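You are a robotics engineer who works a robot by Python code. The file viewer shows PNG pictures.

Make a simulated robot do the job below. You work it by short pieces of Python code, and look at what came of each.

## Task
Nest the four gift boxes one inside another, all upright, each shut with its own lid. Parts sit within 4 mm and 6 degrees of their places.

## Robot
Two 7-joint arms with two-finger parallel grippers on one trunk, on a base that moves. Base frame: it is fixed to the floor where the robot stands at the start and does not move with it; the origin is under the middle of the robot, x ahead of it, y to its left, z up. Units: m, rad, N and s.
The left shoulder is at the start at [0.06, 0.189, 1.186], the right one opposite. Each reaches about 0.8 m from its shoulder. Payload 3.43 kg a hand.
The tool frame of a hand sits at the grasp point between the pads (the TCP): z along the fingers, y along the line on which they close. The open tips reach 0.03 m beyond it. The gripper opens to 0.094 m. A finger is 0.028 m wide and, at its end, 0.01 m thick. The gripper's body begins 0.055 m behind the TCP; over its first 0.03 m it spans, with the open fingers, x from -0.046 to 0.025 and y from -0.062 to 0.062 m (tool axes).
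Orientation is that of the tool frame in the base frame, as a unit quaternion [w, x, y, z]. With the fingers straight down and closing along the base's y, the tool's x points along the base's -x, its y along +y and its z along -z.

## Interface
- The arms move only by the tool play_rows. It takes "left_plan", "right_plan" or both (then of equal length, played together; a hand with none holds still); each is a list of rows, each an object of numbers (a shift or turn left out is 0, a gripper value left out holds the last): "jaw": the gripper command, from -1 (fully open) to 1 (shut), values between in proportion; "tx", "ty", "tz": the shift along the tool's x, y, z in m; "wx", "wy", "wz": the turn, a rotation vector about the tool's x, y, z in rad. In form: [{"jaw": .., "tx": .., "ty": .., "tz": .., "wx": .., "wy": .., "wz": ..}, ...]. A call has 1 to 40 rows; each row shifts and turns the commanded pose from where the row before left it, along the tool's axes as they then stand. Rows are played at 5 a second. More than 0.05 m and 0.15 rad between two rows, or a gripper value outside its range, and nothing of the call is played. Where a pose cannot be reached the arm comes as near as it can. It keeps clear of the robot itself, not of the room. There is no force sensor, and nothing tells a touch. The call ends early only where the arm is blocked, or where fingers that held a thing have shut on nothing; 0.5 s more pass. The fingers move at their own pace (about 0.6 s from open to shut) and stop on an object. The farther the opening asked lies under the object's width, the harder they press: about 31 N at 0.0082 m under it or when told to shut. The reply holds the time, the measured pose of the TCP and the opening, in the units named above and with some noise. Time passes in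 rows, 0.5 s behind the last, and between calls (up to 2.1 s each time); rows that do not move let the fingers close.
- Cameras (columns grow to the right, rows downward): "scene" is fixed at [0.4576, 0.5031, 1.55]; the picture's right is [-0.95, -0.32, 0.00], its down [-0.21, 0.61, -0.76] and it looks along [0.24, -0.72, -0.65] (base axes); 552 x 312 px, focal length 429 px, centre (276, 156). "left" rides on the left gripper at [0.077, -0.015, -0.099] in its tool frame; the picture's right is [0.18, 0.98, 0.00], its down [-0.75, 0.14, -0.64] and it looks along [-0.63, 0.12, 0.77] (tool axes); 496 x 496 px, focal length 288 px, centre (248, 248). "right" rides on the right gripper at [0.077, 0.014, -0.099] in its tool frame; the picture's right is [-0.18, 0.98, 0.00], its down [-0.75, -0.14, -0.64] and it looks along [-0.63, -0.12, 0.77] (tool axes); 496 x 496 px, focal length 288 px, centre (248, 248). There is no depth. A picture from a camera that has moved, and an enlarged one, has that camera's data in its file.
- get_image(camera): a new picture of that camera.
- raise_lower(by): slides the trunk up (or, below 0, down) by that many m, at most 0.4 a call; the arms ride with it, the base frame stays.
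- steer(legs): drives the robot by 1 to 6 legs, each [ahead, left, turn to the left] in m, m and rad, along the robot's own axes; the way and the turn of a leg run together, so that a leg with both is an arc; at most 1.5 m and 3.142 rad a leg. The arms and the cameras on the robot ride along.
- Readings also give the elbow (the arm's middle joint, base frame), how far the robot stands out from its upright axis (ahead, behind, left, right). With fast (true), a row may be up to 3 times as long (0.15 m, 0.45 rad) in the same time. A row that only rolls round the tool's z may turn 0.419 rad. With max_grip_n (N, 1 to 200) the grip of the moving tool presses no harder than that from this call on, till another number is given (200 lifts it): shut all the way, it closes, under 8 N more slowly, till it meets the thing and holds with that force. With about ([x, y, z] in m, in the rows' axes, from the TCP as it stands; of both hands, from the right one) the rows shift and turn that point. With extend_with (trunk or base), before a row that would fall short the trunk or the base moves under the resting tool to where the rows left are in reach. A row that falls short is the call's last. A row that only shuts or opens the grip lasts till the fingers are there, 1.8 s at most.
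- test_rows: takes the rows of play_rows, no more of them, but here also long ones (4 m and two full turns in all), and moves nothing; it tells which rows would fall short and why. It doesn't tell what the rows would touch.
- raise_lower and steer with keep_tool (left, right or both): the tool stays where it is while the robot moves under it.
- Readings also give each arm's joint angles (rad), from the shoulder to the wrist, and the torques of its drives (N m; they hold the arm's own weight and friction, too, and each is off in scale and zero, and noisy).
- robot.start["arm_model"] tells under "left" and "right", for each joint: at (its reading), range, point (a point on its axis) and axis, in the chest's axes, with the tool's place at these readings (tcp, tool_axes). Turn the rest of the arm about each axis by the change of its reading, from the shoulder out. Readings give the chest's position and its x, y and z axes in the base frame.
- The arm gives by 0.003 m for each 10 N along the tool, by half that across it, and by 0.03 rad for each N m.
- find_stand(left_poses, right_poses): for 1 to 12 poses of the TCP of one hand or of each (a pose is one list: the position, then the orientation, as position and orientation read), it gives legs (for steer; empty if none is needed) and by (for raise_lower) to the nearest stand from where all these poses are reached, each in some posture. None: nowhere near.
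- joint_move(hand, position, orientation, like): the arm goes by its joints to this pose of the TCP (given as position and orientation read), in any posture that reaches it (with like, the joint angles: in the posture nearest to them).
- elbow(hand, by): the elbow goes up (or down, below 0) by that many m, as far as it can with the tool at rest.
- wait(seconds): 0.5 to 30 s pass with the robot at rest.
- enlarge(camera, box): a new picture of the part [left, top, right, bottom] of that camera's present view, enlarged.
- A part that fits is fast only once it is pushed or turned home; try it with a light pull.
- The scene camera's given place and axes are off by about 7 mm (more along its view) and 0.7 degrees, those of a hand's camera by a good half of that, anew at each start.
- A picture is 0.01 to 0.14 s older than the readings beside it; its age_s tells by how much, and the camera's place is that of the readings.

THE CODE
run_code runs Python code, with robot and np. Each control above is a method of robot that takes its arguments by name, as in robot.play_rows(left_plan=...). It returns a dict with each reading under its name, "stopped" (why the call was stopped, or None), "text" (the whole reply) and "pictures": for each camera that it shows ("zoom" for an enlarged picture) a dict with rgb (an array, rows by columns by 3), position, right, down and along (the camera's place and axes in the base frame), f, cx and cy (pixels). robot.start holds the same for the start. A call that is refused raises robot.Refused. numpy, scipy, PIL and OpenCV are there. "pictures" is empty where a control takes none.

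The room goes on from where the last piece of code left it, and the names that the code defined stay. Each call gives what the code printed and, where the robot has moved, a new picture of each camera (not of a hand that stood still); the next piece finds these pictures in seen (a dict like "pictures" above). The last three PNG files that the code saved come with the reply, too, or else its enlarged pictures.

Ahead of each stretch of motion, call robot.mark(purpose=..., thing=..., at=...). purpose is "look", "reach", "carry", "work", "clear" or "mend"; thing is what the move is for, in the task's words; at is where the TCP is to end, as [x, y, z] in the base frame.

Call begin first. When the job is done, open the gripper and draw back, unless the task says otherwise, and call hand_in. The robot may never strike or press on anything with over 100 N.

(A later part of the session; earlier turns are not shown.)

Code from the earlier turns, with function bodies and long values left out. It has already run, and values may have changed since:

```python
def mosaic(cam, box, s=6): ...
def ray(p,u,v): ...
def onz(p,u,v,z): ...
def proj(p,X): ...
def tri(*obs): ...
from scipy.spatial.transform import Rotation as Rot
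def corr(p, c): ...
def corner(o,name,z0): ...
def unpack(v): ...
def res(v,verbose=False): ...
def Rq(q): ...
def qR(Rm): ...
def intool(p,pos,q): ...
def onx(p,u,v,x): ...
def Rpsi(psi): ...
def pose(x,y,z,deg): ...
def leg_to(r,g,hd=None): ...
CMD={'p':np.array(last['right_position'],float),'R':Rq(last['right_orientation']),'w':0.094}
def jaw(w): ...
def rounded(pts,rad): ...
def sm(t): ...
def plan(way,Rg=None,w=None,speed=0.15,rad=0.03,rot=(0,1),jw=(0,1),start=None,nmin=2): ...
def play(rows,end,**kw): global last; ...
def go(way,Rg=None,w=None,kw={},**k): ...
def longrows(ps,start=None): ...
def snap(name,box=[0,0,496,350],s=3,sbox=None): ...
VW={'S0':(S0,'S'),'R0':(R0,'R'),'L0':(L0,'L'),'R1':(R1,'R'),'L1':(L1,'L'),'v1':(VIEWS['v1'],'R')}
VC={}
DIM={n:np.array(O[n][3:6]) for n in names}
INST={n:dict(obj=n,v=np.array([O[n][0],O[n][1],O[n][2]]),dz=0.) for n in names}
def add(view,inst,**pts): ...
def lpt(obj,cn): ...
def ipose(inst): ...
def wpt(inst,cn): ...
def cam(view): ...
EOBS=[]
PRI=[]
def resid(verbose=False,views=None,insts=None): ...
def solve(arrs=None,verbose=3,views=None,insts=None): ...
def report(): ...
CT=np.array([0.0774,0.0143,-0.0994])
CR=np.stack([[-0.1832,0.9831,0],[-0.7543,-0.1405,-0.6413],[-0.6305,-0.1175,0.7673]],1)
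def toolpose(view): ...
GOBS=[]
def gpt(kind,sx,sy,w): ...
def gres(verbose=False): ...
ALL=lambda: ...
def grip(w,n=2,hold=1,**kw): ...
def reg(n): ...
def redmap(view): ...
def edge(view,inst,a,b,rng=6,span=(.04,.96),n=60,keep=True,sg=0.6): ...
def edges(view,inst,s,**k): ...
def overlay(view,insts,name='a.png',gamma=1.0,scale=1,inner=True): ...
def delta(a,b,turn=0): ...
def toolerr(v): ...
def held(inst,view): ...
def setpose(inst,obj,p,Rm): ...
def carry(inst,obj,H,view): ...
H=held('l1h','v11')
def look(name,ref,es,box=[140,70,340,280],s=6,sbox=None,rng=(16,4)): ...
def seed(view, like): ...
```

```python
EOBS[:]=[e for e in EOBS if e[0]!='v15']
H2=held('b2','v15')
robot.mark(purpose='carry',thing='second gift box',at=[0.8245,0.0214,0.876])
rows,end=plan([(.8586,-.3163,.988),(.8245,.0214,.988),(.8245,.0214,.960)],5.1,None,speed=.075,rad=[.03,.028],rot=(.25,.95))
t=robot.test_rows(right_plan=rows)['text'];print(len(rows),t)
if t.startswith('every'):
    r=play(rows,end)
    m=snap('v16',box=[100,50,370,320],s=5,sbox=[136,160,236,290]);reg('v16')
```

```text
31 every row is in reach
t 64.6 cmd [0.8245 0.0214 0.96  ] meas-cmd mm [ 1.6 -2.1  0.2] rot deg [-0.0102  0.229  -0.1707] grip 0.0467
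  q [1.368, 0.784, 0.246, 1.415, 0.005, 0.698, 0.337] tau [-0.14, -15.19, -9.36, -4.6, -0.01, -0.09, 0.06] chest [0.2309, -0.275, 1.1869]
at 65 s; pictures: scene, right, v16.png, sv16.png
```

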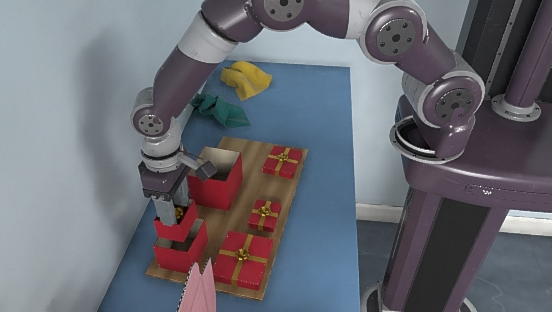

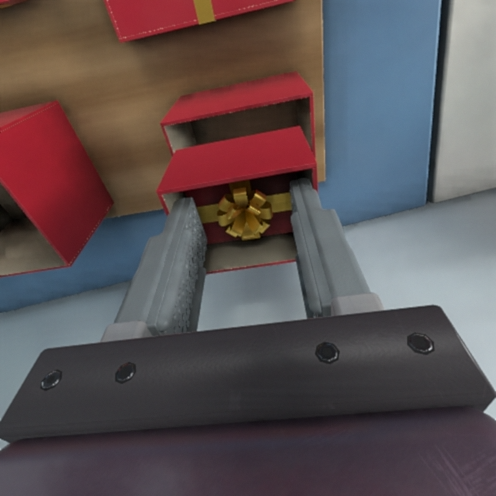

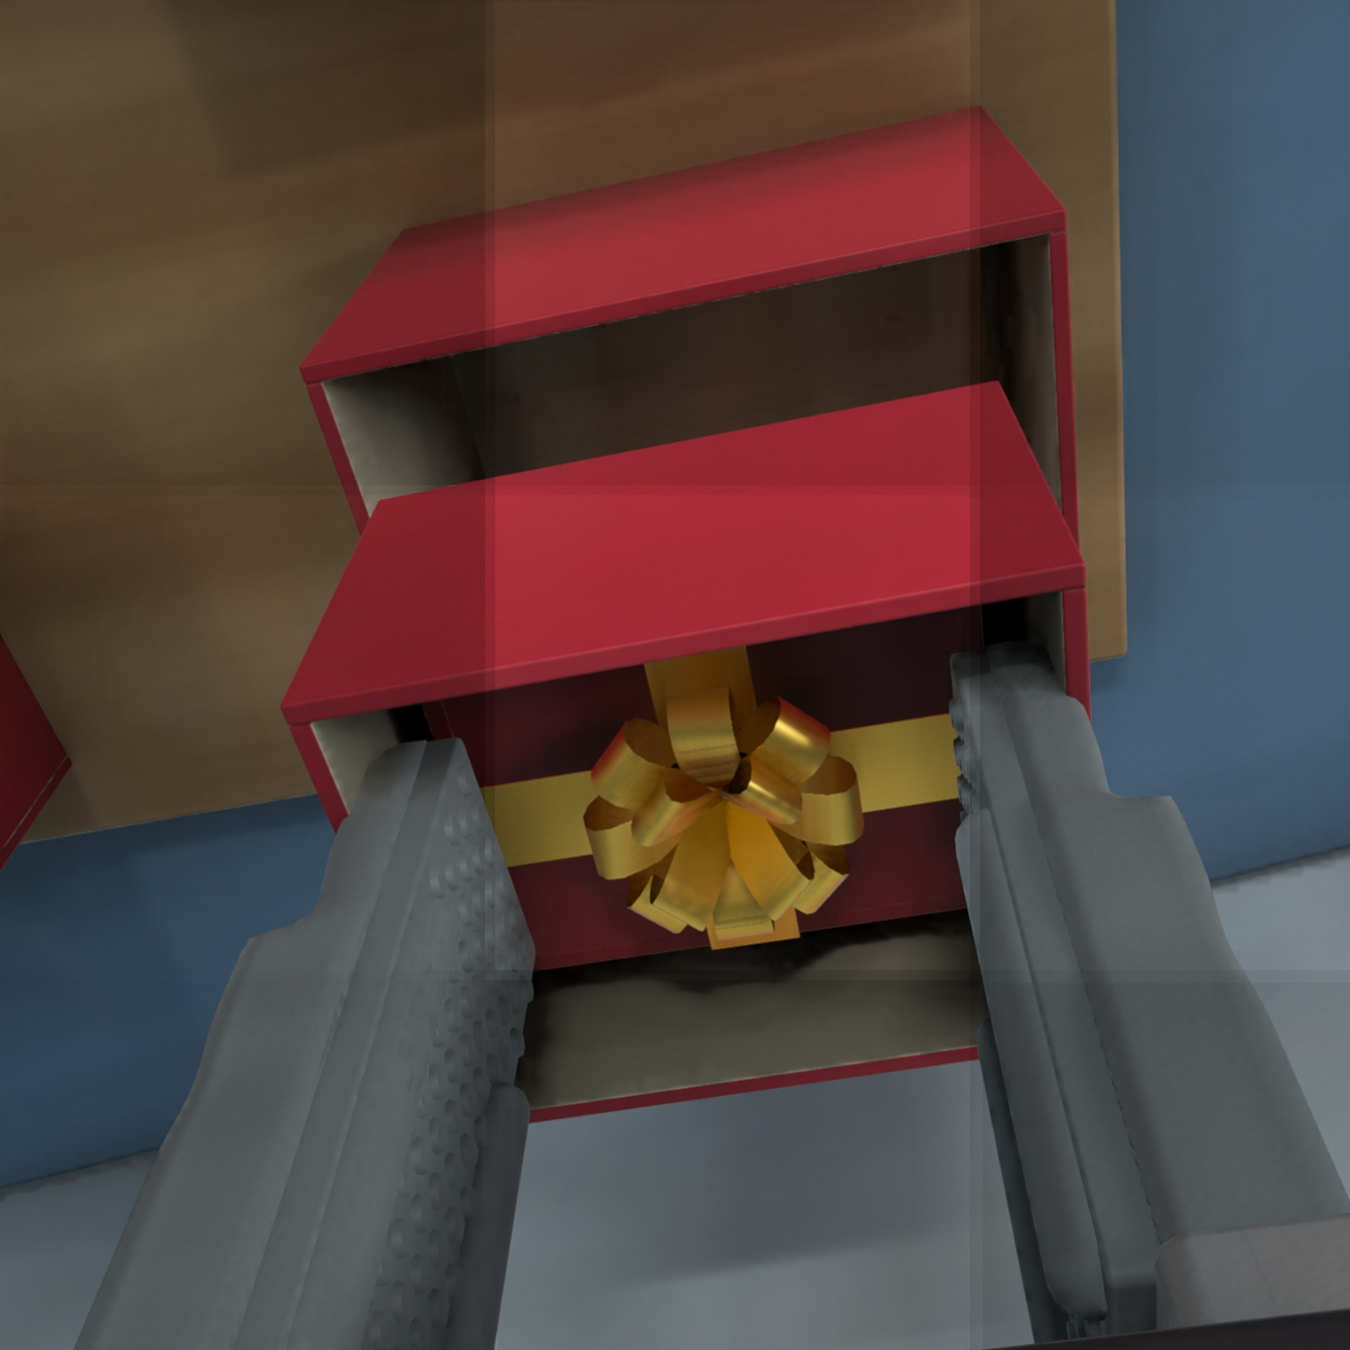

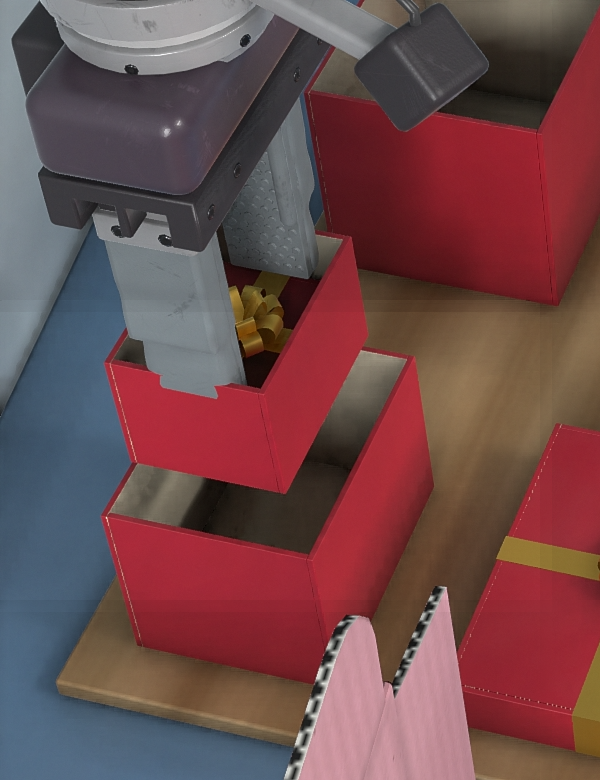

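```python
carry('b2h','b2',H2,'v16')
add('v16','b3',tnr=(299,369),tnl=(1066,211),bnr=(403,229),bnl=(982,105),inr=(321,381),inl=(1050,233))
add('v16','b4',bfl=(71,764));add('v16','bd',bfl=(1127,656))
add('v16','b2h',tfr=(281,707),tnr=(1085,564),bfr=(379,500),bnr=(998,380),ifr=(309,723),inr=(1061,591))
add('sv16','b2h',tnl=(104,362),tnr=(263,394),tfr=(352,237),bnl=(133,462),bnr=(285,494),bfr=(369,335))
for k,sx,sy,uv in [('bo',1,1,(211,212)),('bi',1,1,(237,171)),('bi',1,-1,(296,75))]: GOBS.append(('sv16','v16',k,sx,sy,.0467,uv))
solve([VC['v16'],INST['b2h']['v'],INST['b3']['v'],DIM['b3']],verbose=5)
edges('v16','b3','bnr-bnl bnr-tnr bnl-tnl inr-inl',rng=4);edges('v16','b3','tnr-tfr tnl-tfl inr-ifr inl-ifl',rng=4,span=(.04,.3))
edges('v16','b2h','bfr-bnr bfr-tfr bnr-tnr tfl-tnl ifl-inl',rng=4)
# priors: all boxes step by the same amount, and each lid is its box plus the same margin
def sizes():
    r=[];B=[np.sort(DIM['b%d'%i][:2]) for i in (1,2,3,4)];L=[np.sort(DIM['l%d'%i][:2]) for i in (1,2,3,4)]
    d=np.concatenate([B[i+1]-B[i] for i in range(3)]);r+=list((d-d.mean())/.0003)
    d=np.concatenate([L[i]-B[i] for i in range(4)]);r+=list((d-d.mean())/.0002);return r
PRI[:]=[gres,sizes]
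c,sd=solve(ALL(),verbose=3.5);print(c);report();delta('b2h','b3',-90);toolerr('v16');H2=held('b2h','v16')
```

```text
v16 b3 bnr bnl n 60 t [0.04 0.96] off [-0.84 -1.57]
v16 b3 bnr tnr n 60 t [0.04 0.96] off [0.28 0.23]
v16 b3 bnl tnl n 60 t [0.04 0.96] off [ 0.09 -0.84]
v16 b3 inr inl n 60 t [0.04 0.96] off [-0.89 -1.72]
v16 b3 tnr tfr n 60 t [0.04 0.3 ] off [-0.26 -0.26]
v16 b3 tnl tfl n 60 t [0.04 0.3 ] off [-0.53 -0.71]
v16 b3 inr ifr n 55 t [0.04 0.28] off [0.25 0.25]
v16 b3 inl ifl n 60 t [0.04 0.3 ] off [-0.58 -0.57]
v16 b2h bfr bnr n 60 t [0.04 0.96] off [ 0.1  -0.22]
v16 b2h bfr tfr n 57 t [0.04 0.96] off [-0.86  0.42]
v16 b2h bnr tnr n 48 t [0.04 0.96] off [ 0.   -0.73]
v16 b2h tfl tnl n 46 t [0.1 0.8] off [1.59 1.44]
v16 b2h ifl inl n 48 t [0.09 0.82] off [2.34 2.01]
S0 l2 tnl [-2.4046  2.7785]
v2 b1a ifl [-1.9457  4.5222]
sv6 b1h tnr [-3.7301  0.4682]
205.94326690440303
{'S': array([ 0.0023, -0.003 ,  0.0065,  0.0146, -0.0064, -0.0107]), 'R': array([ 0.0007, -0.003 , -0.    ,  0.001 ,  0.0047,  0.0008]), 'L': array([-0.0006,  0.0005, -0.0054, -0.0005,  0.0008,  0.0008])} {'z0': array([0.8101]), 'wall': array([0.002])}
b4 [ 93.3569 109.8629  91.9532]
b3 [73.4645 89.6639 69.687 ]
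b2 [69.7068 53.6858 47.7813]
b1 [33.6111 49.726  26.3649]
l3 [79.6602 95.6366 18.3676]
l2 [59.6162 75.6975 16.2872]
l4 [ 99.5199 115.8542  19.7678]
bd [245.4585 478.976   -6.999 ]
l1 [55.7733 39.6939 14.5322]
b4 [ 0.8375 -0.1731  0.0903] 5.17
b3 [0.8246 0.0217 0.0897] 5.14
b2 [ 0.8591 -0.3168  0.0898] 5.15
b1 [ 0.7157 -0.2266  0.0857] 4.91
l3 [ 0.7208 -0.3235  0.0053] 0.3
l2 [ 0.699  -0.1305  0.0932] 5.34
l4 [0.699 0.    0.093] 5.33
bd [ 0.7755 -0.1585  0.0909] 5.21
l1 [ 0.8553 -0.0688 -0.0145] -0.83
b1a [ 0.7437 -0.2385  0.0804] 4.61
b1g [ 0.7437 -0.238   0.0771] 4.42
b1h [ 0.8595 -0.3182 -1.4819  0.8761  0.0074 -0.0018] -84.91
b1p [ 0.8587 -0.317  -1.4947] -85.64
l1h [ 0.8584 -0.3167  0.0724  0.8691 -0.0025 -0.0005] 4.15
l1i [ 0.5558 -2.5564  2.5924 -0.8362  2.2684  1.5817] 148.53
b2h [ 0.8261  0.0211 -1.4826  0.8967 -0.0054  0.0042] -84.95
shift mm [ -1.4708   0.6208 -86.5915] turn deg [ 0.3093 -0.2401  0.0855]
v16 tool-cmd [ 1.1603 -0.2486 -0.0662] [ 0.0676  0.2038 -0.1847]
at 65 s; pictures: none, as the robot has not moved
```

```python
del INST['l1i']
robot.mark(purpose='carry',thing='second gift box',at=[0.8232,0.022,0.875])
r=go([(.8232,.022,.945),(.8232,.022,.8749)],5.1,None,speed=.045,rad=.01)
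look('v17','b3','bnr-bnl bnr-tnr bnl-tnl tnr-tfr tnl-tfl tfr-tfl inr-inl',box=[90,100,370,350],s=5,sbox=[136,180,236,290],rng=(18,4))
carry('b2i','b2',H2,'v17');delta('b2i','b3',-90)
overlay('v17',['b2i','b3'],name='v17.png',gamma=.7)
```

```text
t 66.9 cmd [0.8232 0.022  0.8749] meas-cmd mm [ 1.6 -1.4  2.3] rot deg [ 0.3435  0.0153 -0.1707] grip 0.0467
  q [1.367, 0.965, 0.297, 1.319, 0.009, 0.559, 0.335] tau [0.02, -14.08, -7.87, -3.02, 0.12, 0.26, -0.05] chest [0.2305, -0.2755, 1.187]
v17 b3 bnr bnl n 53 t [0.04 0.85] off [-0.7  -2.62]
v17 b3 bnr tnr n 60 t [0.04 0.96] off [0.8  2.16]
v17 b3 bnl tnl n 56 t [0.1  0.96] off [2.24 2.26]
v17 b3 tnr tfr n 30 t [0.04 0.49] off [-1.12 -1.36]
v17 b3 tnl tfl n 41 t [0.04 0.66] off [6.49 3.75]
v17 b3 tfr tfl n 22 t [0.15 0.73] off [-2.21 -3.53]
v17 b3 inr inl n 54 t [0.04 0.96] off [-3.82 -6.4 ]
v17 b3 bnr bnl n 57 t [0.04 0.91] off [-0.33 -0.72]
v17 b3 bnr tnr n 60 t [0.04 0.96] off [ 0.01 -0.28]
v17 b3 bnl tnl n 59 t [0.06 0.96] off [0.15 0.52]
v17 b3 tnr tfr n 30 t [0.06 0.51] off [-0.22 -0.4 ]
v17 b3 tnl tfl n 40 t [0.06 0.66] off [ 0.09 -0.04]
v17 b3 tfr tfl n 38 t [0.15 0.73] off [1.06 0.69]
v17 b3 inr inl n 45 t [0.04 0.96] off [-0.32 -0.19]
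v17 tool-cmd [ 1.8064 -0.1024  1.39  ] [ 0.2283  0.0544 -0.1948]
shift mm [-0.9855 -0.2992 -2.9481] turn deg [ 0.1487 -0.0906  0.096 ]
at 67 s; pictures: scene, right, sv17.png, v17.png
```

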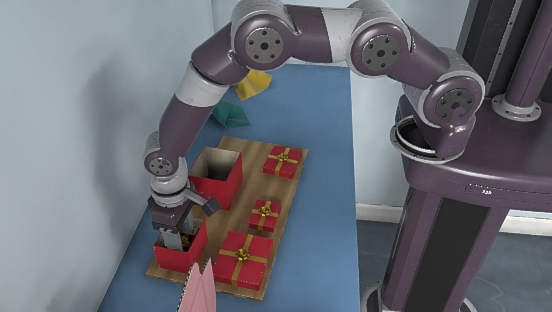

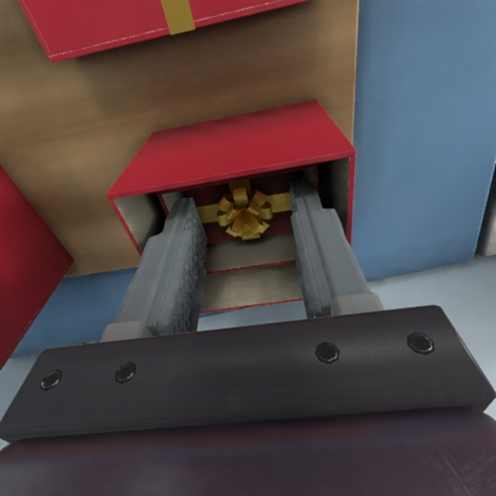

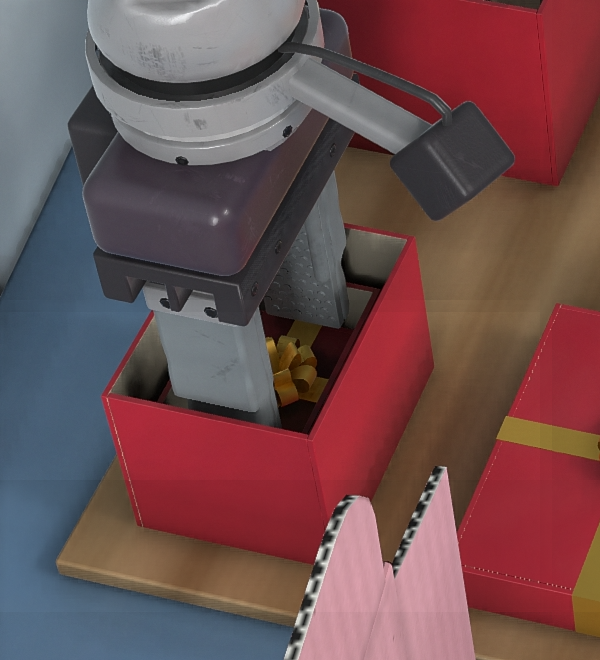

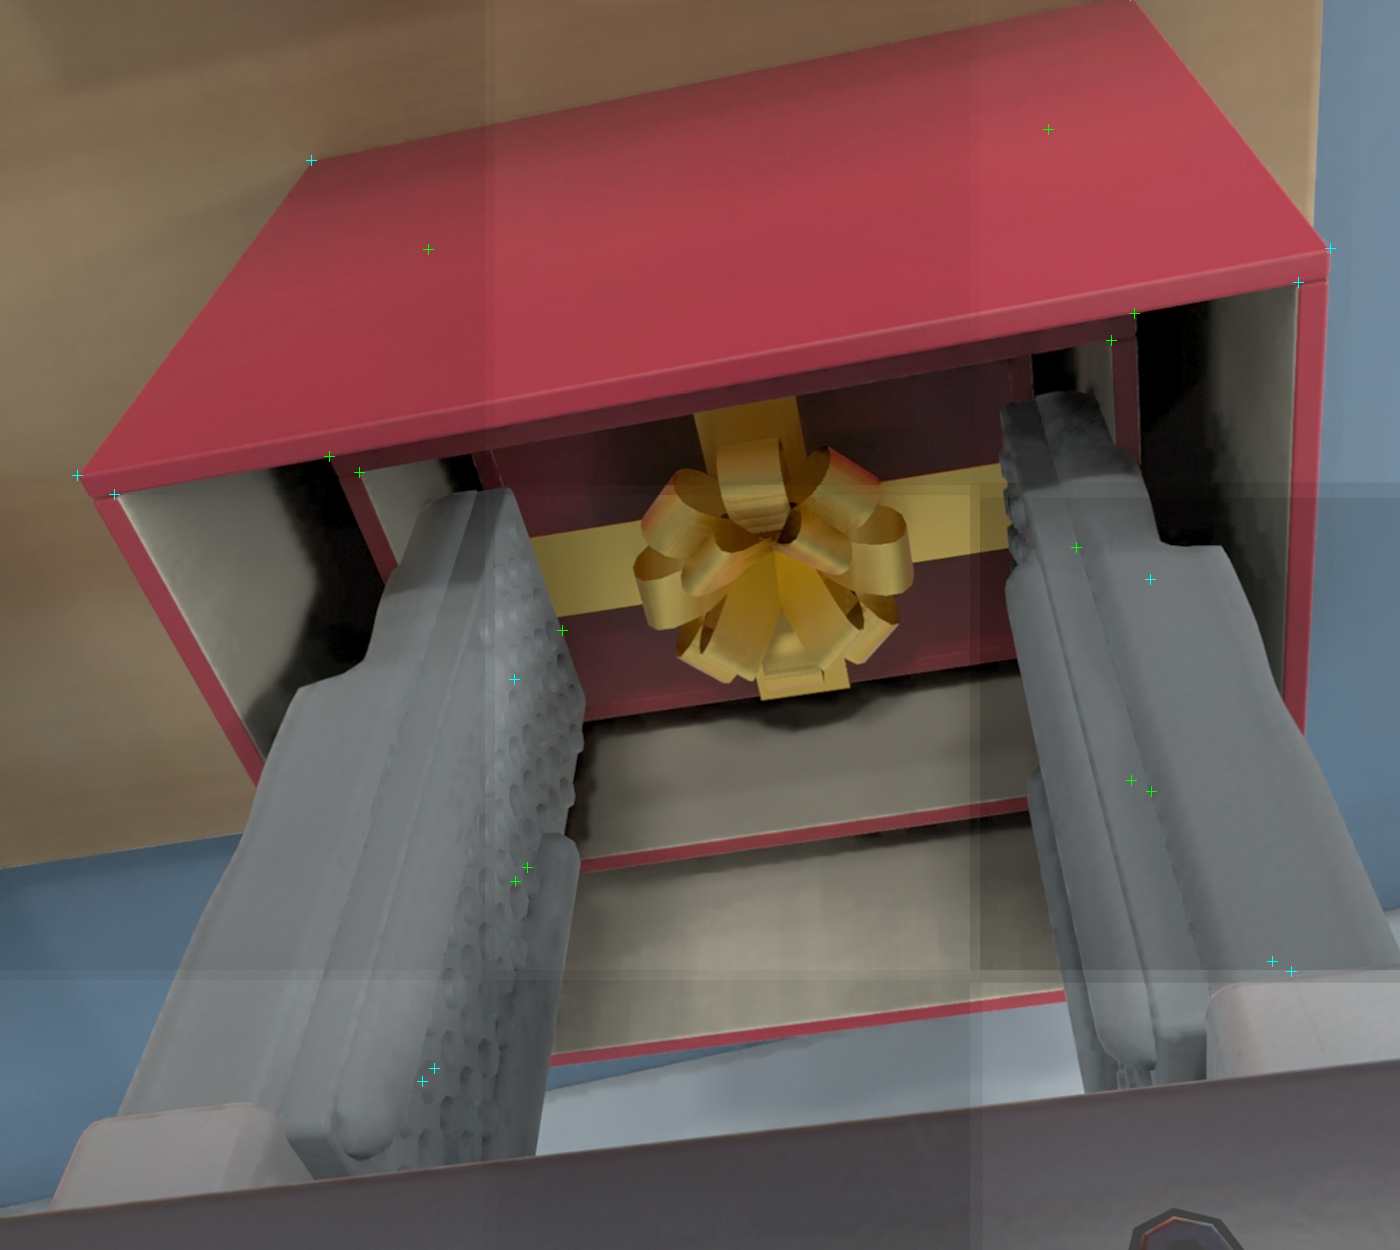

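```python
robot.mark(purpose='clear',thing='second gift box',at=[0.8245,0.022,0.945])
r=go([(.8238,.022,.876)],None,0.038,nmin=2)
if r['right_grip_width']<0.042 and not r['stopped']:
    r=go([(.8245,.022,.945)],None,None,speed=.07)
    INST['b2p']=dict(obj='b2',v=INST['b2i']['v'].copy());del INST['b2i']
    look('v18','b3','bnr-bnl bnr-tnr bnl-tnl tnr-tfr tnl-tfl tfr-tfl inr-inl ifr-ifl inr-ifr inl-ifl',box=[120,40,350,250],s=6,sbox=[136,190,236,290],rng=(10,4))
    for rg in (8,4):
        edges('v18','b2p','ifr-inr ifl-inl ifr-ifl inr-inl tfr-tfl tnr-tnl tfl-tnl',rng=rg);solve([INST['b2p']['v']],views=['v18'])
    delta('b2p','b3',-90)
    overlay('v18',['b2p','b3'],name='v18.png',gamma=.7)
```

```text
t 68.7 cmd [0.8238 0.022  0.876 ] meas-cmd mm [ 2.  -1.6 -0.2] rot deg [-0.2341  0.1043 -0.0562] grip 0.0397
  q [1.365, 0.963, 0.295, 1.319, -0.005, 0.562, 0.349] tau [0.33, -16.5, -8.91, -3.53, 0.04, -0.05, -0.01] chest [0.2309, -0.275, 1.1869]
t 70.2 cmd [0.8245 0.022  0.945 ] meas-cmd mm [ 2.1 -2.1  0.6] rot deg [-0.229  -0.0102 -0.0562] grip 0.0397
  q [1.368, 0.808, 0.265, 1.396, -0.005, 0.672, 0.346] tau [-0.31, -15.32, -9.49, -4.42, -0.04, 0.07, 0.08] chest [0.2308, -0.2751, 1.1869]
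v18 b3 bnr bnl n 60 t [0.04 0.96] off [-0.92 -2.76]
v18 b3 bnr tnr n 60 t [0.04 0.96] off [-2.47 -2.64]
v18 b3 bnl tnl n 60 t [0.04 0.96] off [-6.39 -7.88]
v18 b3 tnr tfr n 41 t [0.04 0.66] off [-4.34 -4.68]
v18 b3 tnl tfl n 60 t [0.04 0.96] off [-7.54 -7.53]
v18 b3 tfr tfl n 36 t [0.13 0.68] off [2.09 1.43]
v18 b3 inr inl n 60 t [0.04 0.96] off [-0.85 -2.91]
v18 b3 ifr ifl n 38 t [0.12 0.69] off [2.56 1.97]
v18 b3 inr ifr n 41 t [0.04 0.66] off [-3.94 -4.14]
v18 b3 inl ifl n 60 t [0.04 0.96] off [-7.12 -7.24]
v18 b3 bnr bnl n 60 t [0.04 0.96] off [-0.78 -0.77]
v18 b3 bnr tnr n 60 t [0.04 0.96] off [-0.21 -0.26]
v18 b3 bnl tnl n 60 t [0.04 0.96] off [0.17 0.54]
v18 b3 tnr tfr n 41 t [0.04 0.66] off [-0.6  -0.67]
v18 b3 tnl tfl n 60 t [0.04 0.96] off [ 0.23 -0.04]
v18 b3 tfr tfl n 36 t [0.13 0.68] off [0.5 0.5]
v18 b3 inr inl n 60 t [0.04 0.96] off [-0.76 -0.66]
v18 b3 ifr ifl n 37 t [0.12 0.68] off [0.99 1.02]
v18 b3 inr ifr n 41 t [0.04 0.66] off [-0.23 -0.03]
v18 b3 inl ifl n 60 t [0.04 0.96] off [0.45 0.24]
v18 tool-cmd [ 2.0017 -1.5232  0.084 ] [-0.2036  0.0143 -0.2332]
v18 b2p ifr inr n 34 t [0.04 0.96] off [-1.71 -0.67]
v18 b2p ifl inl n 49 t [0.04 0.79] off [-1.01 -0.13]
v18 b2p ifr ifl n 60 t [0.04 0.96] off [1.16 1.59]
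v18 b2p inr inl n 54 t [0.04 0.87] off [2.27 1.96]
v18 b2p tfr tfl n 60 t [0.04 0.96] off [0.59 1.57]
v18 b2p tnr tnl n 53 t [0.04 0.85] off [2.43 1.7 ]
v18 b2p tfl tnl n 48 t [0.04 0.77] off [-1.39 -0.04]
v18 b2p ifr inr n 32 t [0.04 0.96] off [ 0.18 -0.02]
v18 b2p ifl inl n 49 t [0.04 0.79] off [ 0.17 -0.04]
v18 b2p ifr ifl n 60 t [0.04 0.96] off [0.2  0.09]
v18 b2p inr inl n 53 t [0.04 0.85] off [-0.03  0.03]
v18 b2p tfr tfl n 60 t [0.04 0.96] off [-0.26  0.12]
v18 b2p tnr tnl n 53 t [0.04 0.85] off [ 0.15 -0.26]
v18 b2p tfl tnl n 48 t [0.04 0.77] off [-0.26 -0.04]
shift mm [-1.1558 -0.2999 -2.7923] turn deg [-0.1218  0.1404  0.12  ]
at 70 s; pictures: scene, right, sv18.png, v18.png
```

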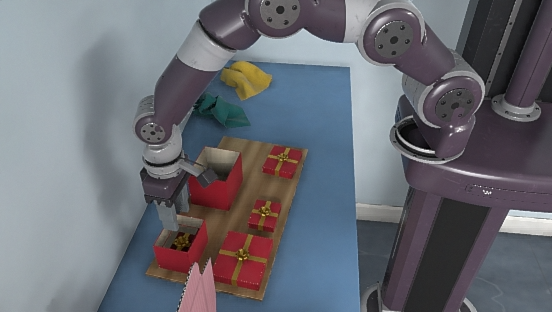

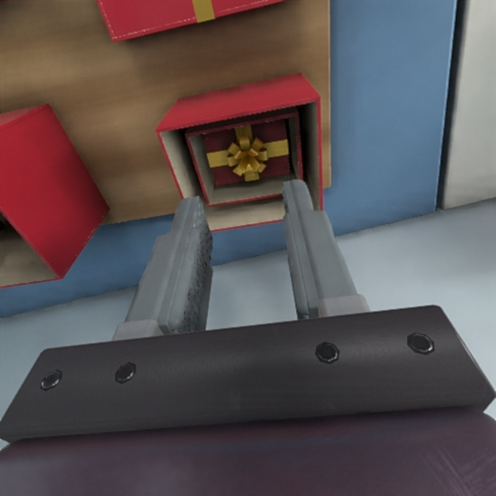

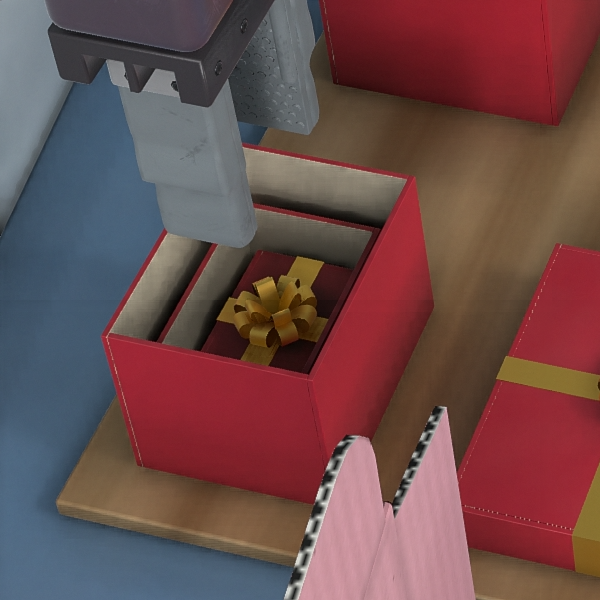

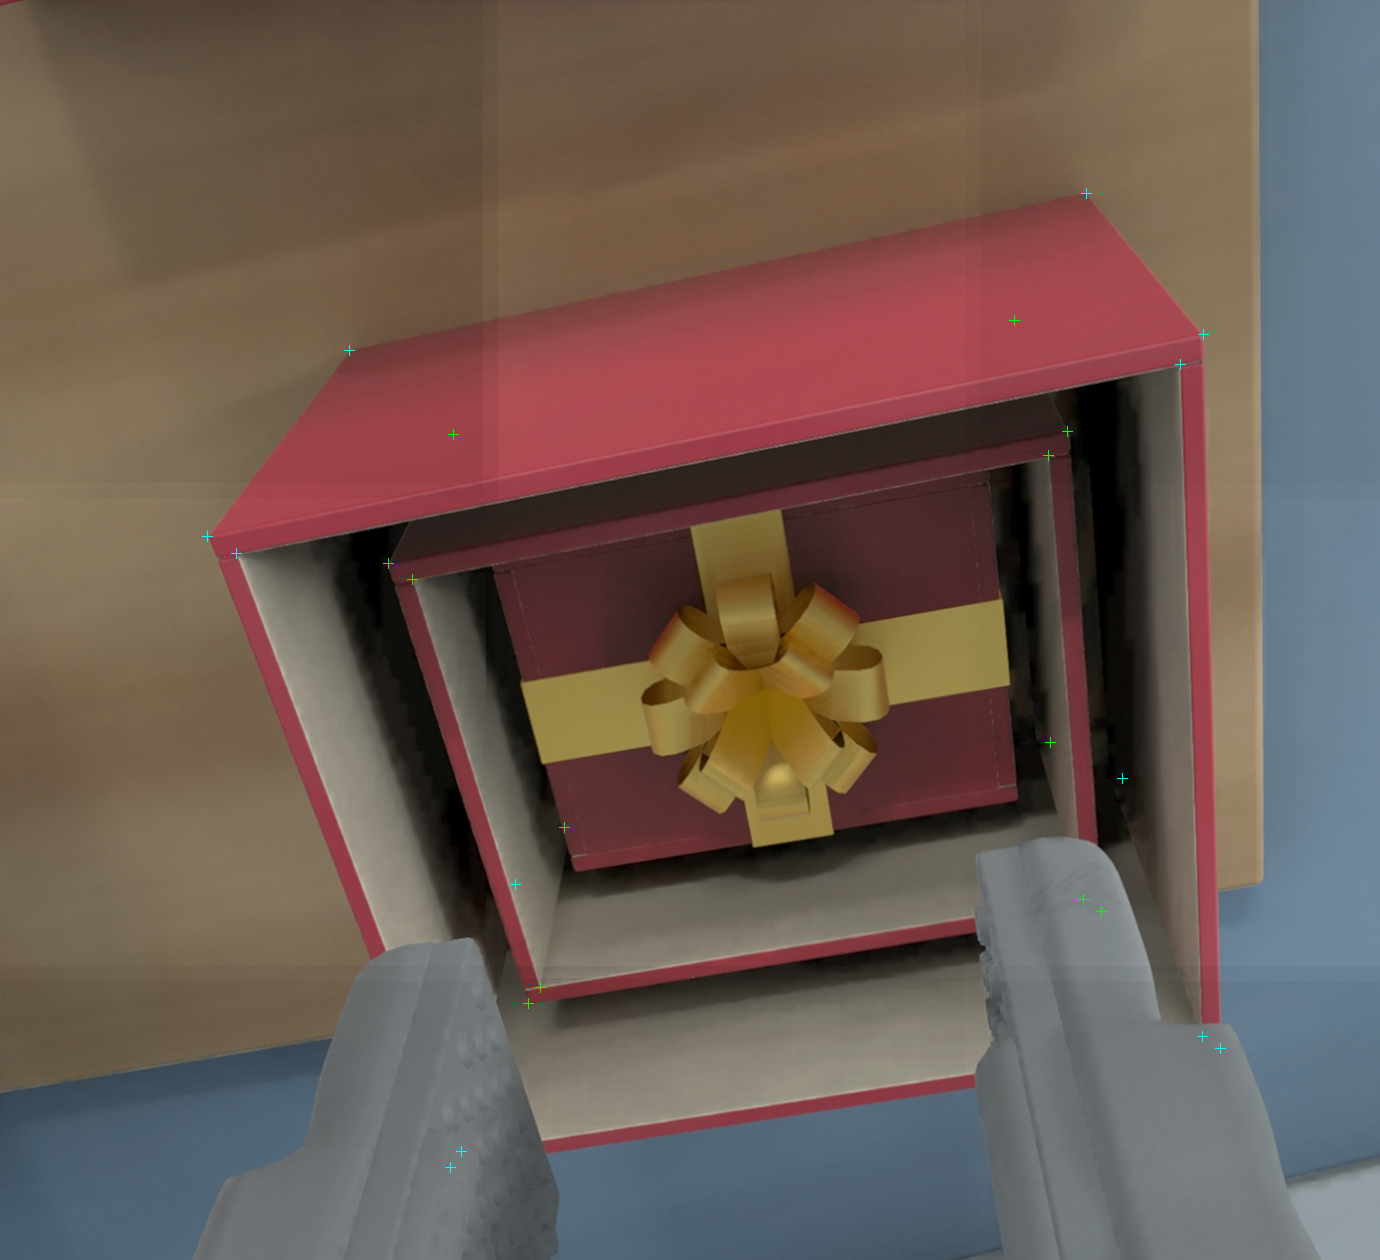

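```python
pb,Rb=ipose('b2p');setpose('l1p','l1',pb+[0,0,.0165],Rb)
add('v18','l1p',tfl=(574,872),tnl=(1018,799))
solve([INST['l1p']['v'][:3]],views=['v18'])
for rg in (6,4):
    edges('v18','l1p','tfr-tfl tnr-tnl tfl-tnl',rng=rg,span=(.1,.96));solve([INST['l1p']['v']],views=['v18'])
delta('l1p','b2p')
tl=np.degrees(np.linalg.norm(INST['l1p']['v'][4:]));hh=INST['l1p']['v'][3]-pb[2]
if tl<2 and hh<0.0185:
    robot.mark(purpose='reach',thing='lid of the second box',at=[0.699,-0.1305,0.8582])
    r=go([(.72,-.085,.945),(.699,-.1305,.915),(.699,-.1305,.888)],5.3,None,speed=.11,rad=[.05,.02])
    look('v19','l2','bnr-bnl tnr-tfr tnl-tfl tfr-tfl',box=[110,50,360,280],s=4,rng=(14,4))
    overlay('v19',['l2'],name='v19.png')
```

```text
v18 l1p tfr tfl n 42 t [0.1  0.96] off [-0.91  0.18]
v18 l1p tnr tnl n 39 t [0.1  0.95] off [-1.57 -0.27]
v18 l1p tfl tnl n 47 t [0.1  0.96] off [0.43 1.25]
v18 l1p tfr tfl n 42 t [0.1  0.96] off [ 0.01 -0.25]
v18 l1p tnr tnl n 40 t [0.1  0.95] off [-0.05  0.26]
v18 l1p tfl tnl n 47 t [0.1  0.96] off [0.05 0.23]
shift mm [  1.004    0.4429 -16.7485] turn deg [0.1949 0.2391 0.5983]
t 72.8 cmd [ 0.699  -0.1305  0.888 ] meas-cmd mm [ 0.6 -3.  -0.4] rot deg [-0.2342  0.1039 -0.2562] grip 0.0397
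  q [1.656, 0.534, 0.6, 1.908, -0.028, 0.101, 0.08] tau [0.4, -11.41, -6.73, -1.59, -0.06, -0.05, 0.05] chest [0.2305, -0.2755, 1.1869]
v19 l2 bnr bnl n 51 t [0.04 0.96] off [-7.14 -5.75]
v19 l2 tnr tfr n 27 t [0.04 0.45] off [-6.09 -5.08]
v19 l2 tnl tfl n 36 t [0.04 0.77] off [-8.05 -5.93]
v19 l2 tfr tfl n 33 t [0.09 0.73] off [-4.24 -3.52]
v19 l2 bnr bnl n 52 t [0.04 0.96] off [-0.3   0.17]
v19 l2 tnr tfr n 28 t [0.04 0.46] off [-0.14  0.17]
v19 l2 tnl tfl n 45 t [0.04 0.9 ] off [-0.27  0.33]
v19 l2 tfr tfl n 34 t [0.07 0.71] off [-0.02  0.02]
v19 tool-cmd [ 0.3936 -1.5628 -0.1661] [-0.2677  0.0222 -0.2535]
at 73 s; pictures: scene, right, v19.png
```

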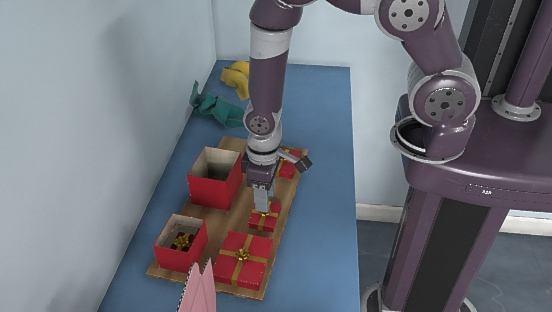

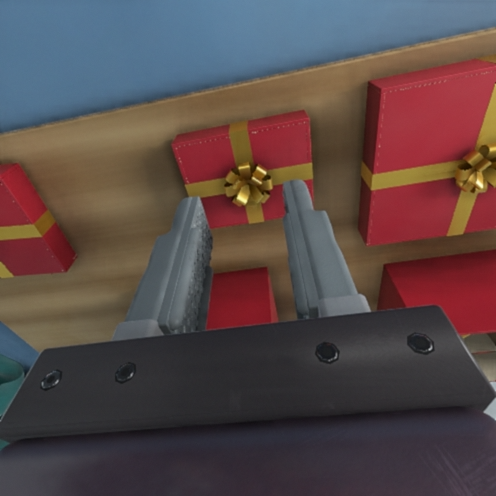

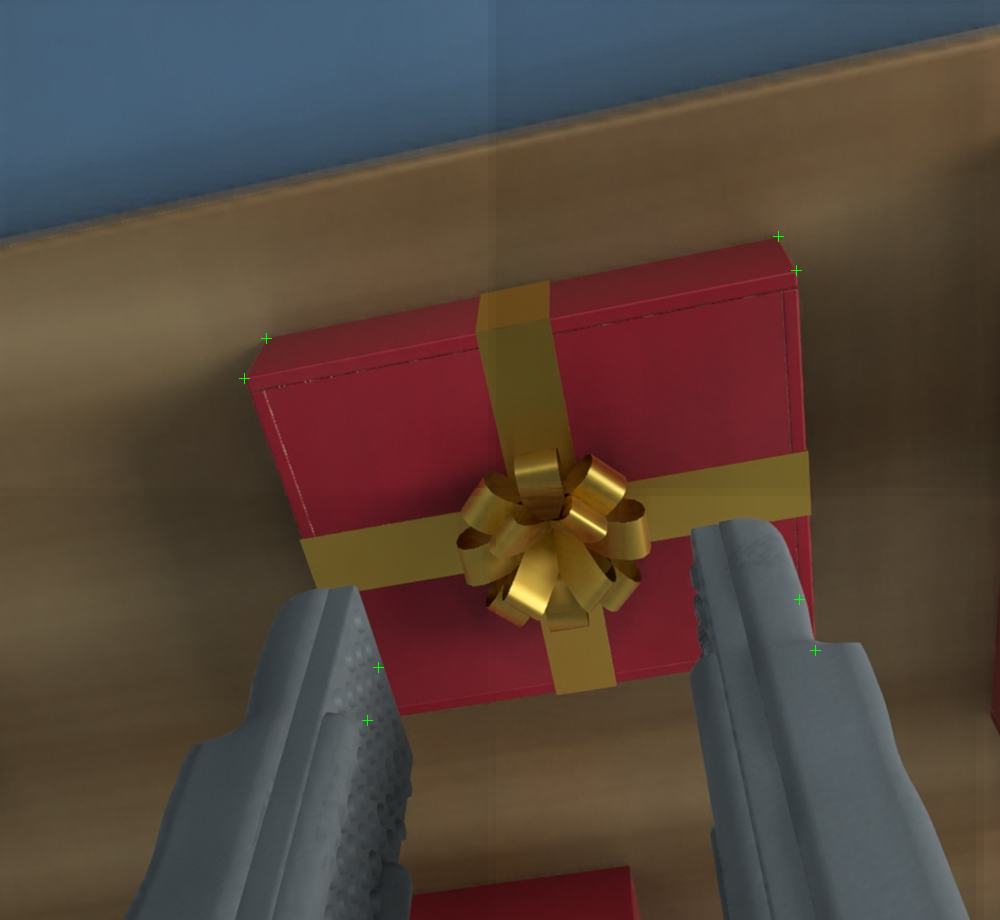

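```python
robot.mark(purpose='reach',thing='lid of the second box',at=[0.6987,-0.1291,0.8584])
r=go([(.6987,-.1291,.878),(.6987,-.1291,.8584)],5.5,None,speed=.04,rad=.005)
r=grip(0.0,n=1,hold=0,max_grip_n=14)
if 0.02<r['right_grip_width']<0.028:
    robot.mark(purpose='carry',thing='lid of the second box',at=[0.8258,0.022,0.8945])
    r=go([(.6987,-.1291,.925),(.76,-.04,.966),(.8243,.0228,.958),(.8243,.0228,.942)],5.2,None,speed=.1,rad=[.04,.04,.012])
    look('v20','b3','bnr-bnl bnr-tnr bnl-tnl inr-inl',box=[125,55,355,285],s=6,sbox=[136,180,236,290],rng=(12,4))
    print(r['right_grip_width'])
```

```text
t 74.0 cmd [ 0.6987 -0.1291  0.8584] meas-cmd mm [ 0.3 -2.2 -0.1] rot deg [-0.2344  0.1034  0.0017] grip 0.0397
  q [1.653, 0.623, 0.634, 1.838, -0.059, 0.049, 0.106] tau [0.37, -12.29, -6.57, -1.12, -0.08, -0.05, 0.08] chest [0.2316, -0.2745, 1.1873]
t 75.3 cmd [ 0.6987 -0.1291  0.8584] meas-cmd mm [ 0.  -1.9  0.4] rot deg [-0.1199  0.1089  0.0017] grip 0.0239
  q [1.653, 0.621, 0.632, 1.841, -0.051, 0.047, 0.099] tau [0.15, -11.43, -7.04, -1.51, 0.03, 0.03, 0.04] chest [0.2314, -0.2745, 1.1873]
t 78.7 cmd [0.8243 0.0228 0.942 ] meas-cmd mm [ 1.9 -1.1  1.3] rot deg [-0.2394  0.2186 -0.1562] grip 0.0239
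  q [1.363, 0.808, 0.286, 1.375, -0.003, 0.675, 0.351] tau [0.29, -16.03, -9.34, -4.08, 0.04, 0.05, 0.02] chest [0.232, -0.2749, 1.1875]
v20 b3 bnr bnl n 60 t [0.04 0.96] off [-0.95 -0.8 ]
v20 b3 bnr tnr n 60 t [0.04 0.96] off [-1.   -1.23]
v20 b3 bnl tnl n 60 t [0.04 0.96] off [-4.68 -6.1 ]
v20 b3 inr inl n 60 t [0.04 0.96] off [-0.04  0.12]
v20 b3 bnr bnl n 60 t [0.04 0.96] off [-0.04 -0.15]
v20 b3 bnr tnr n 60 t [0.04 0.96] off [-0.13  0.11]
v20 b3 bnl tnl n 60 t [0.04 0.96] off [0. 0.]
v20 b3 inr inl n 60 t [0.04 0.96] off [0.1  0.14]
v20 tool-cmd [1.7862 0.1127 0.916 ] [-0.2629  0.0954 -0.3247]
0.0239
at 79 s; pictures: scene, right, v20.png, sv20.png
```

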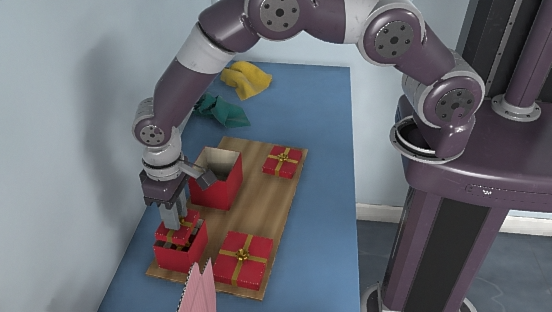

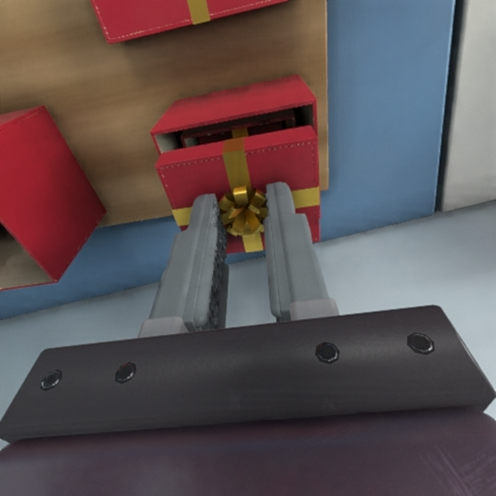

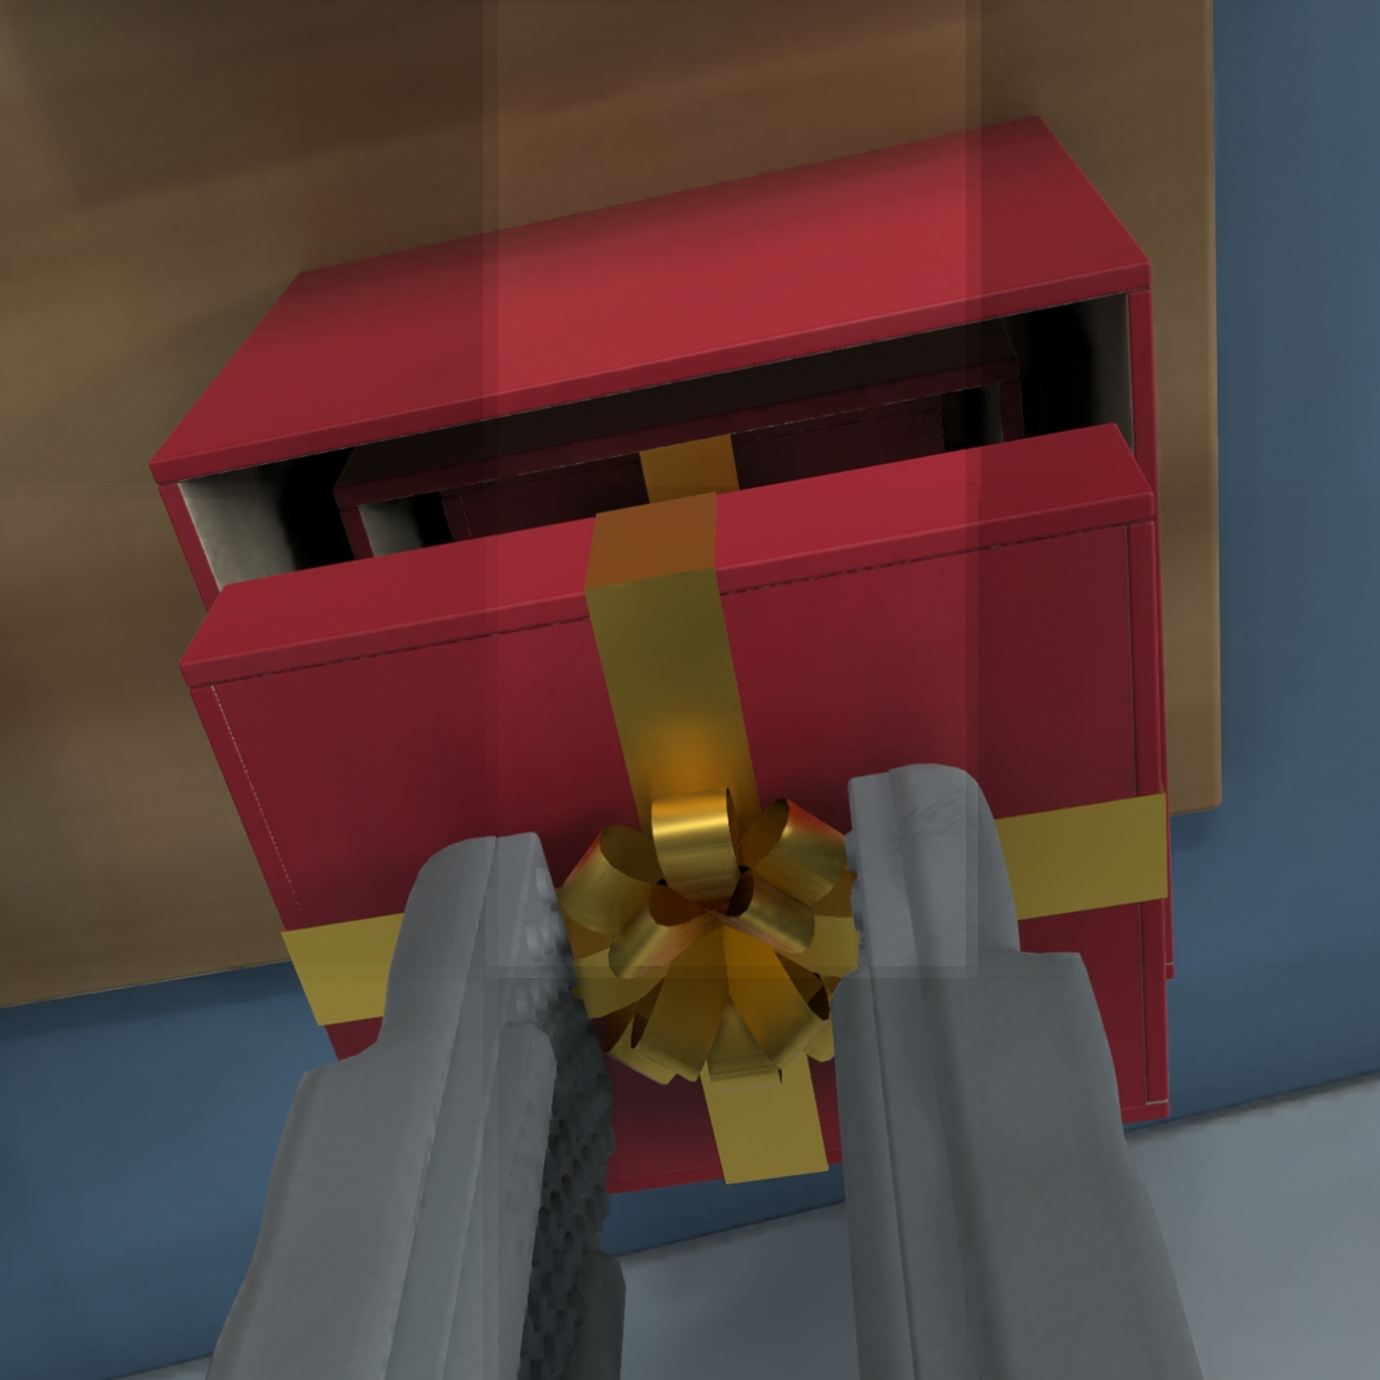

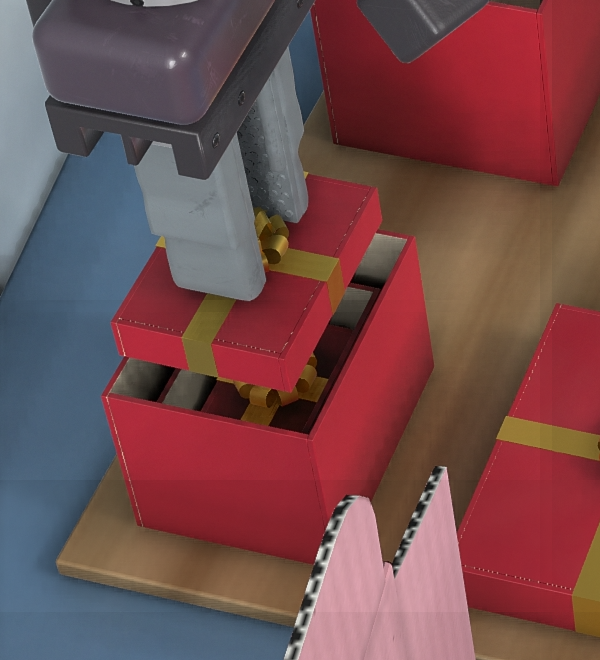

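```python
INST['l2h']=dict(obj='l2',v=np.array([.826,.0229,np.radians(5),.8945,0,0]))
add('v20','l2h',tnr=(179,663),bnr=(225,585),bnl=(1116,423),tnl=(1154,492),tfl=(1168,1117))
add('v20','b3',tfl=(1174,977));add('v20','b2p',ifr=(358,505),inr=(999,382))
add('sv20','l2h',tfl=(111,321),bfl=(122,356),bnl=(294,391),tnr=(377,187),bnr=(382,222))
solve([INST['l2h']['v'],VC['v20']],views=['v20','sv20'])
edges('v20','l2h','bnr-bnl tnr-tfr tfr-tfl bnr-tnr',rng=5)
edges('v20','b3','tnr-tfr inr-ifr inl-ifl',rng=4,span=(.03,.15));edges('v20','b3','tnl-tfl',rng=3)
edges('v20','b2p','ifr-ifl inr-inl tfr-tfl',rng=4,span=(.03,.1))
c,sd=solve([INST['l2h']['v'],VC['v20'],INST['b2p']['v'],VC['v18']],views=['v20','sv20','v18'],verbose=1.5);print(c,sd[:6]);delta('l2h','b2p',90);toolerr('v20')
H=held('l2h','v20');print(H,INST['l2h']['v'],INST['b2p']['v'])
```

```text
sv20 l2h bnl [-3.2562  0.7503]
v20 l2h bnr bnl n 47 t [0.04 0.96] off [ 0.2  -0.98]
v20 l2h tnr tfr n 34 t [0.04 0.71] off [0.26 0.83]
v20 l2h tfr tfl n 14 t [0.27 0.96] off [1.86 1.  ]
v20 l2h bnr tnr n 49 t [0.04 0.96] off [-0.48 -0.04]
v20 b3 tnr tfr n 60 t [0.03 0.15] off [0.   0.36]
v20 b3 inr ifr n 60 t [0.03 0.15] off [0.72 0.76]
v20 b3 inl ifl n 60 t [0.03 0.15] off [-0.37 -0.34]
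v20 b3 tnl tfl n 58 t [0.04 0.96] off [-0.57 -0.91]
v20 b2p ifr ifl n 60 t [0.03 0.1 ] off [0.75 0.75]
v20 b2p inr inl n 60 t [0.03 0.1 ] off [-0.03 -0.34]
v20 b2p tfr tfl n 60 t [0.03 0.1 ] off [0.04 0.6 ]
sv20 l2h bfl [-2.3713 -1.8905]
sv20 l2h bnl [-3.2347  1.0041]
sv20 l2h bnr [ 0.2385 -1.7201]
57.17454978758325 [0.0001 0.0001 0.0013 0.0001 0.0027 0.0023]
shift mm [  0.7833  -0.72   -81.8091] turn deg [0.2748 0.0702 0.4446]
v20 tool-cmd [1.8496 0.0756 0.6095] [-0.2472  0.1105 -0.3285]
(array([0.0011, 0.0002, 0.0479]), array([[-1.    , -0.0052,  0.005 ],
       [-0.0052,  1.    , -0.0013],
       [-0.0049, -0.0013, -1.    ]])) [ 0.825   0.0227  0.0798  0.8948 -0.0026 -0.0029] [ 0.8258  0.022  -1.4832  0.8129  0.0022 -0.0017]
at 79 s; pictures: none, as the robot has not moved
```

```python
def nudge(d,turn=(0,0,0),first=0.4,speed=.03):
    d=np.array(d)/1000;p=CMD['p']
    return go([p+[d[0],d[1],d[2]*first],p+d],Rot.from_rotvec(np.radians(turn)).as_matrix()@CMD['R'],None,speed=speed,rad=.002,rot=(0,max(first,.3)))
r=nudge((.7,-.6,-30),(.2,0,.4))
look('v21','b3','bnr-bnl bnr-tnr bnl-tnl tnr-tfr tnl-tfl tfr-tfl',box=[105,75,355,305],s=6,sbox=[136,180,236,290],rng=(14,4))
carry('l2i','l2',H,'v21');delta('l2i','b2p',90)
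overlay('v21',['l2i','b2p','b3'],name='v21.png',gamma=.7)
```

```text
t 80.5 cmd [0.825  0.0222 0.912 ] meas-cmd mm [ 0.8 -1.1  1.3] rot deg [ 0.1489 -0.0982 -0.0985] grip 0.0239
  q [1.37, 0.869, 0.307, 1.346, 0.009, 0.614, 0.325] tau [-0.09, -16.45, -9.42, -4.02, -0.03, 0.04, 0.05] chest [0.2321, -0.275, 1.1875]
v21 b3 bnr bnl n 60 t [0.04 0.96] off [-1.14 -2.42]
v21 b3 bnr tnr n 60 t [0.04 0.96] off [6.5  8.33]
v21 b3 bnl tnl n 60 t [0.04 0.96] off [4.97 7.71]
v21 b3 tnr tfr n 42 t [0.06 0.69] off [-9.87 -8.83]
v21 b3 tnl tfl n 59 t [0.06 0.96] off [8.36 5.21]
v21 b3 tfr tfl n 24 t [0.27 0.96] off [4.53 4.05]
edge v21 b3 tnr tfr [-19.7578 -16.9587]
edge v21 b3 tfr tfl [3.2961 2.7609]
v21 b3 bnr bnl n 60 t [0.04 0.96] off [ 0.06 -1.35]
v21 b3 bnr tnr n 60 t [0.04 0.96] off [0.96 1.34]
v21 b3 bnl tnl n 60 t [0.04 0.96] off [0.41 1.04]
v21 b3 tnr tfr n 48 t [0.04 0.77] off [3.53 2.36]
v21 b3 tnl tfl n 59 t [0.06 0.96] off [ 0.67 -0.68]
v21 b3 tfr tfl n 24 t [0.29 0.96] off [3.27 2.7 ]
v21 tool-cmd [ 2.1429 -0.542  -0.2254] [ 0.1243 -0.0921 -0.1817]
shift mm [ -0.3819   0.0335 -50.9705] turn deg [-0.2975  0.2731 -0.1014]
at 81 s; pictures: scene, right, sv21.png, v21.png
```

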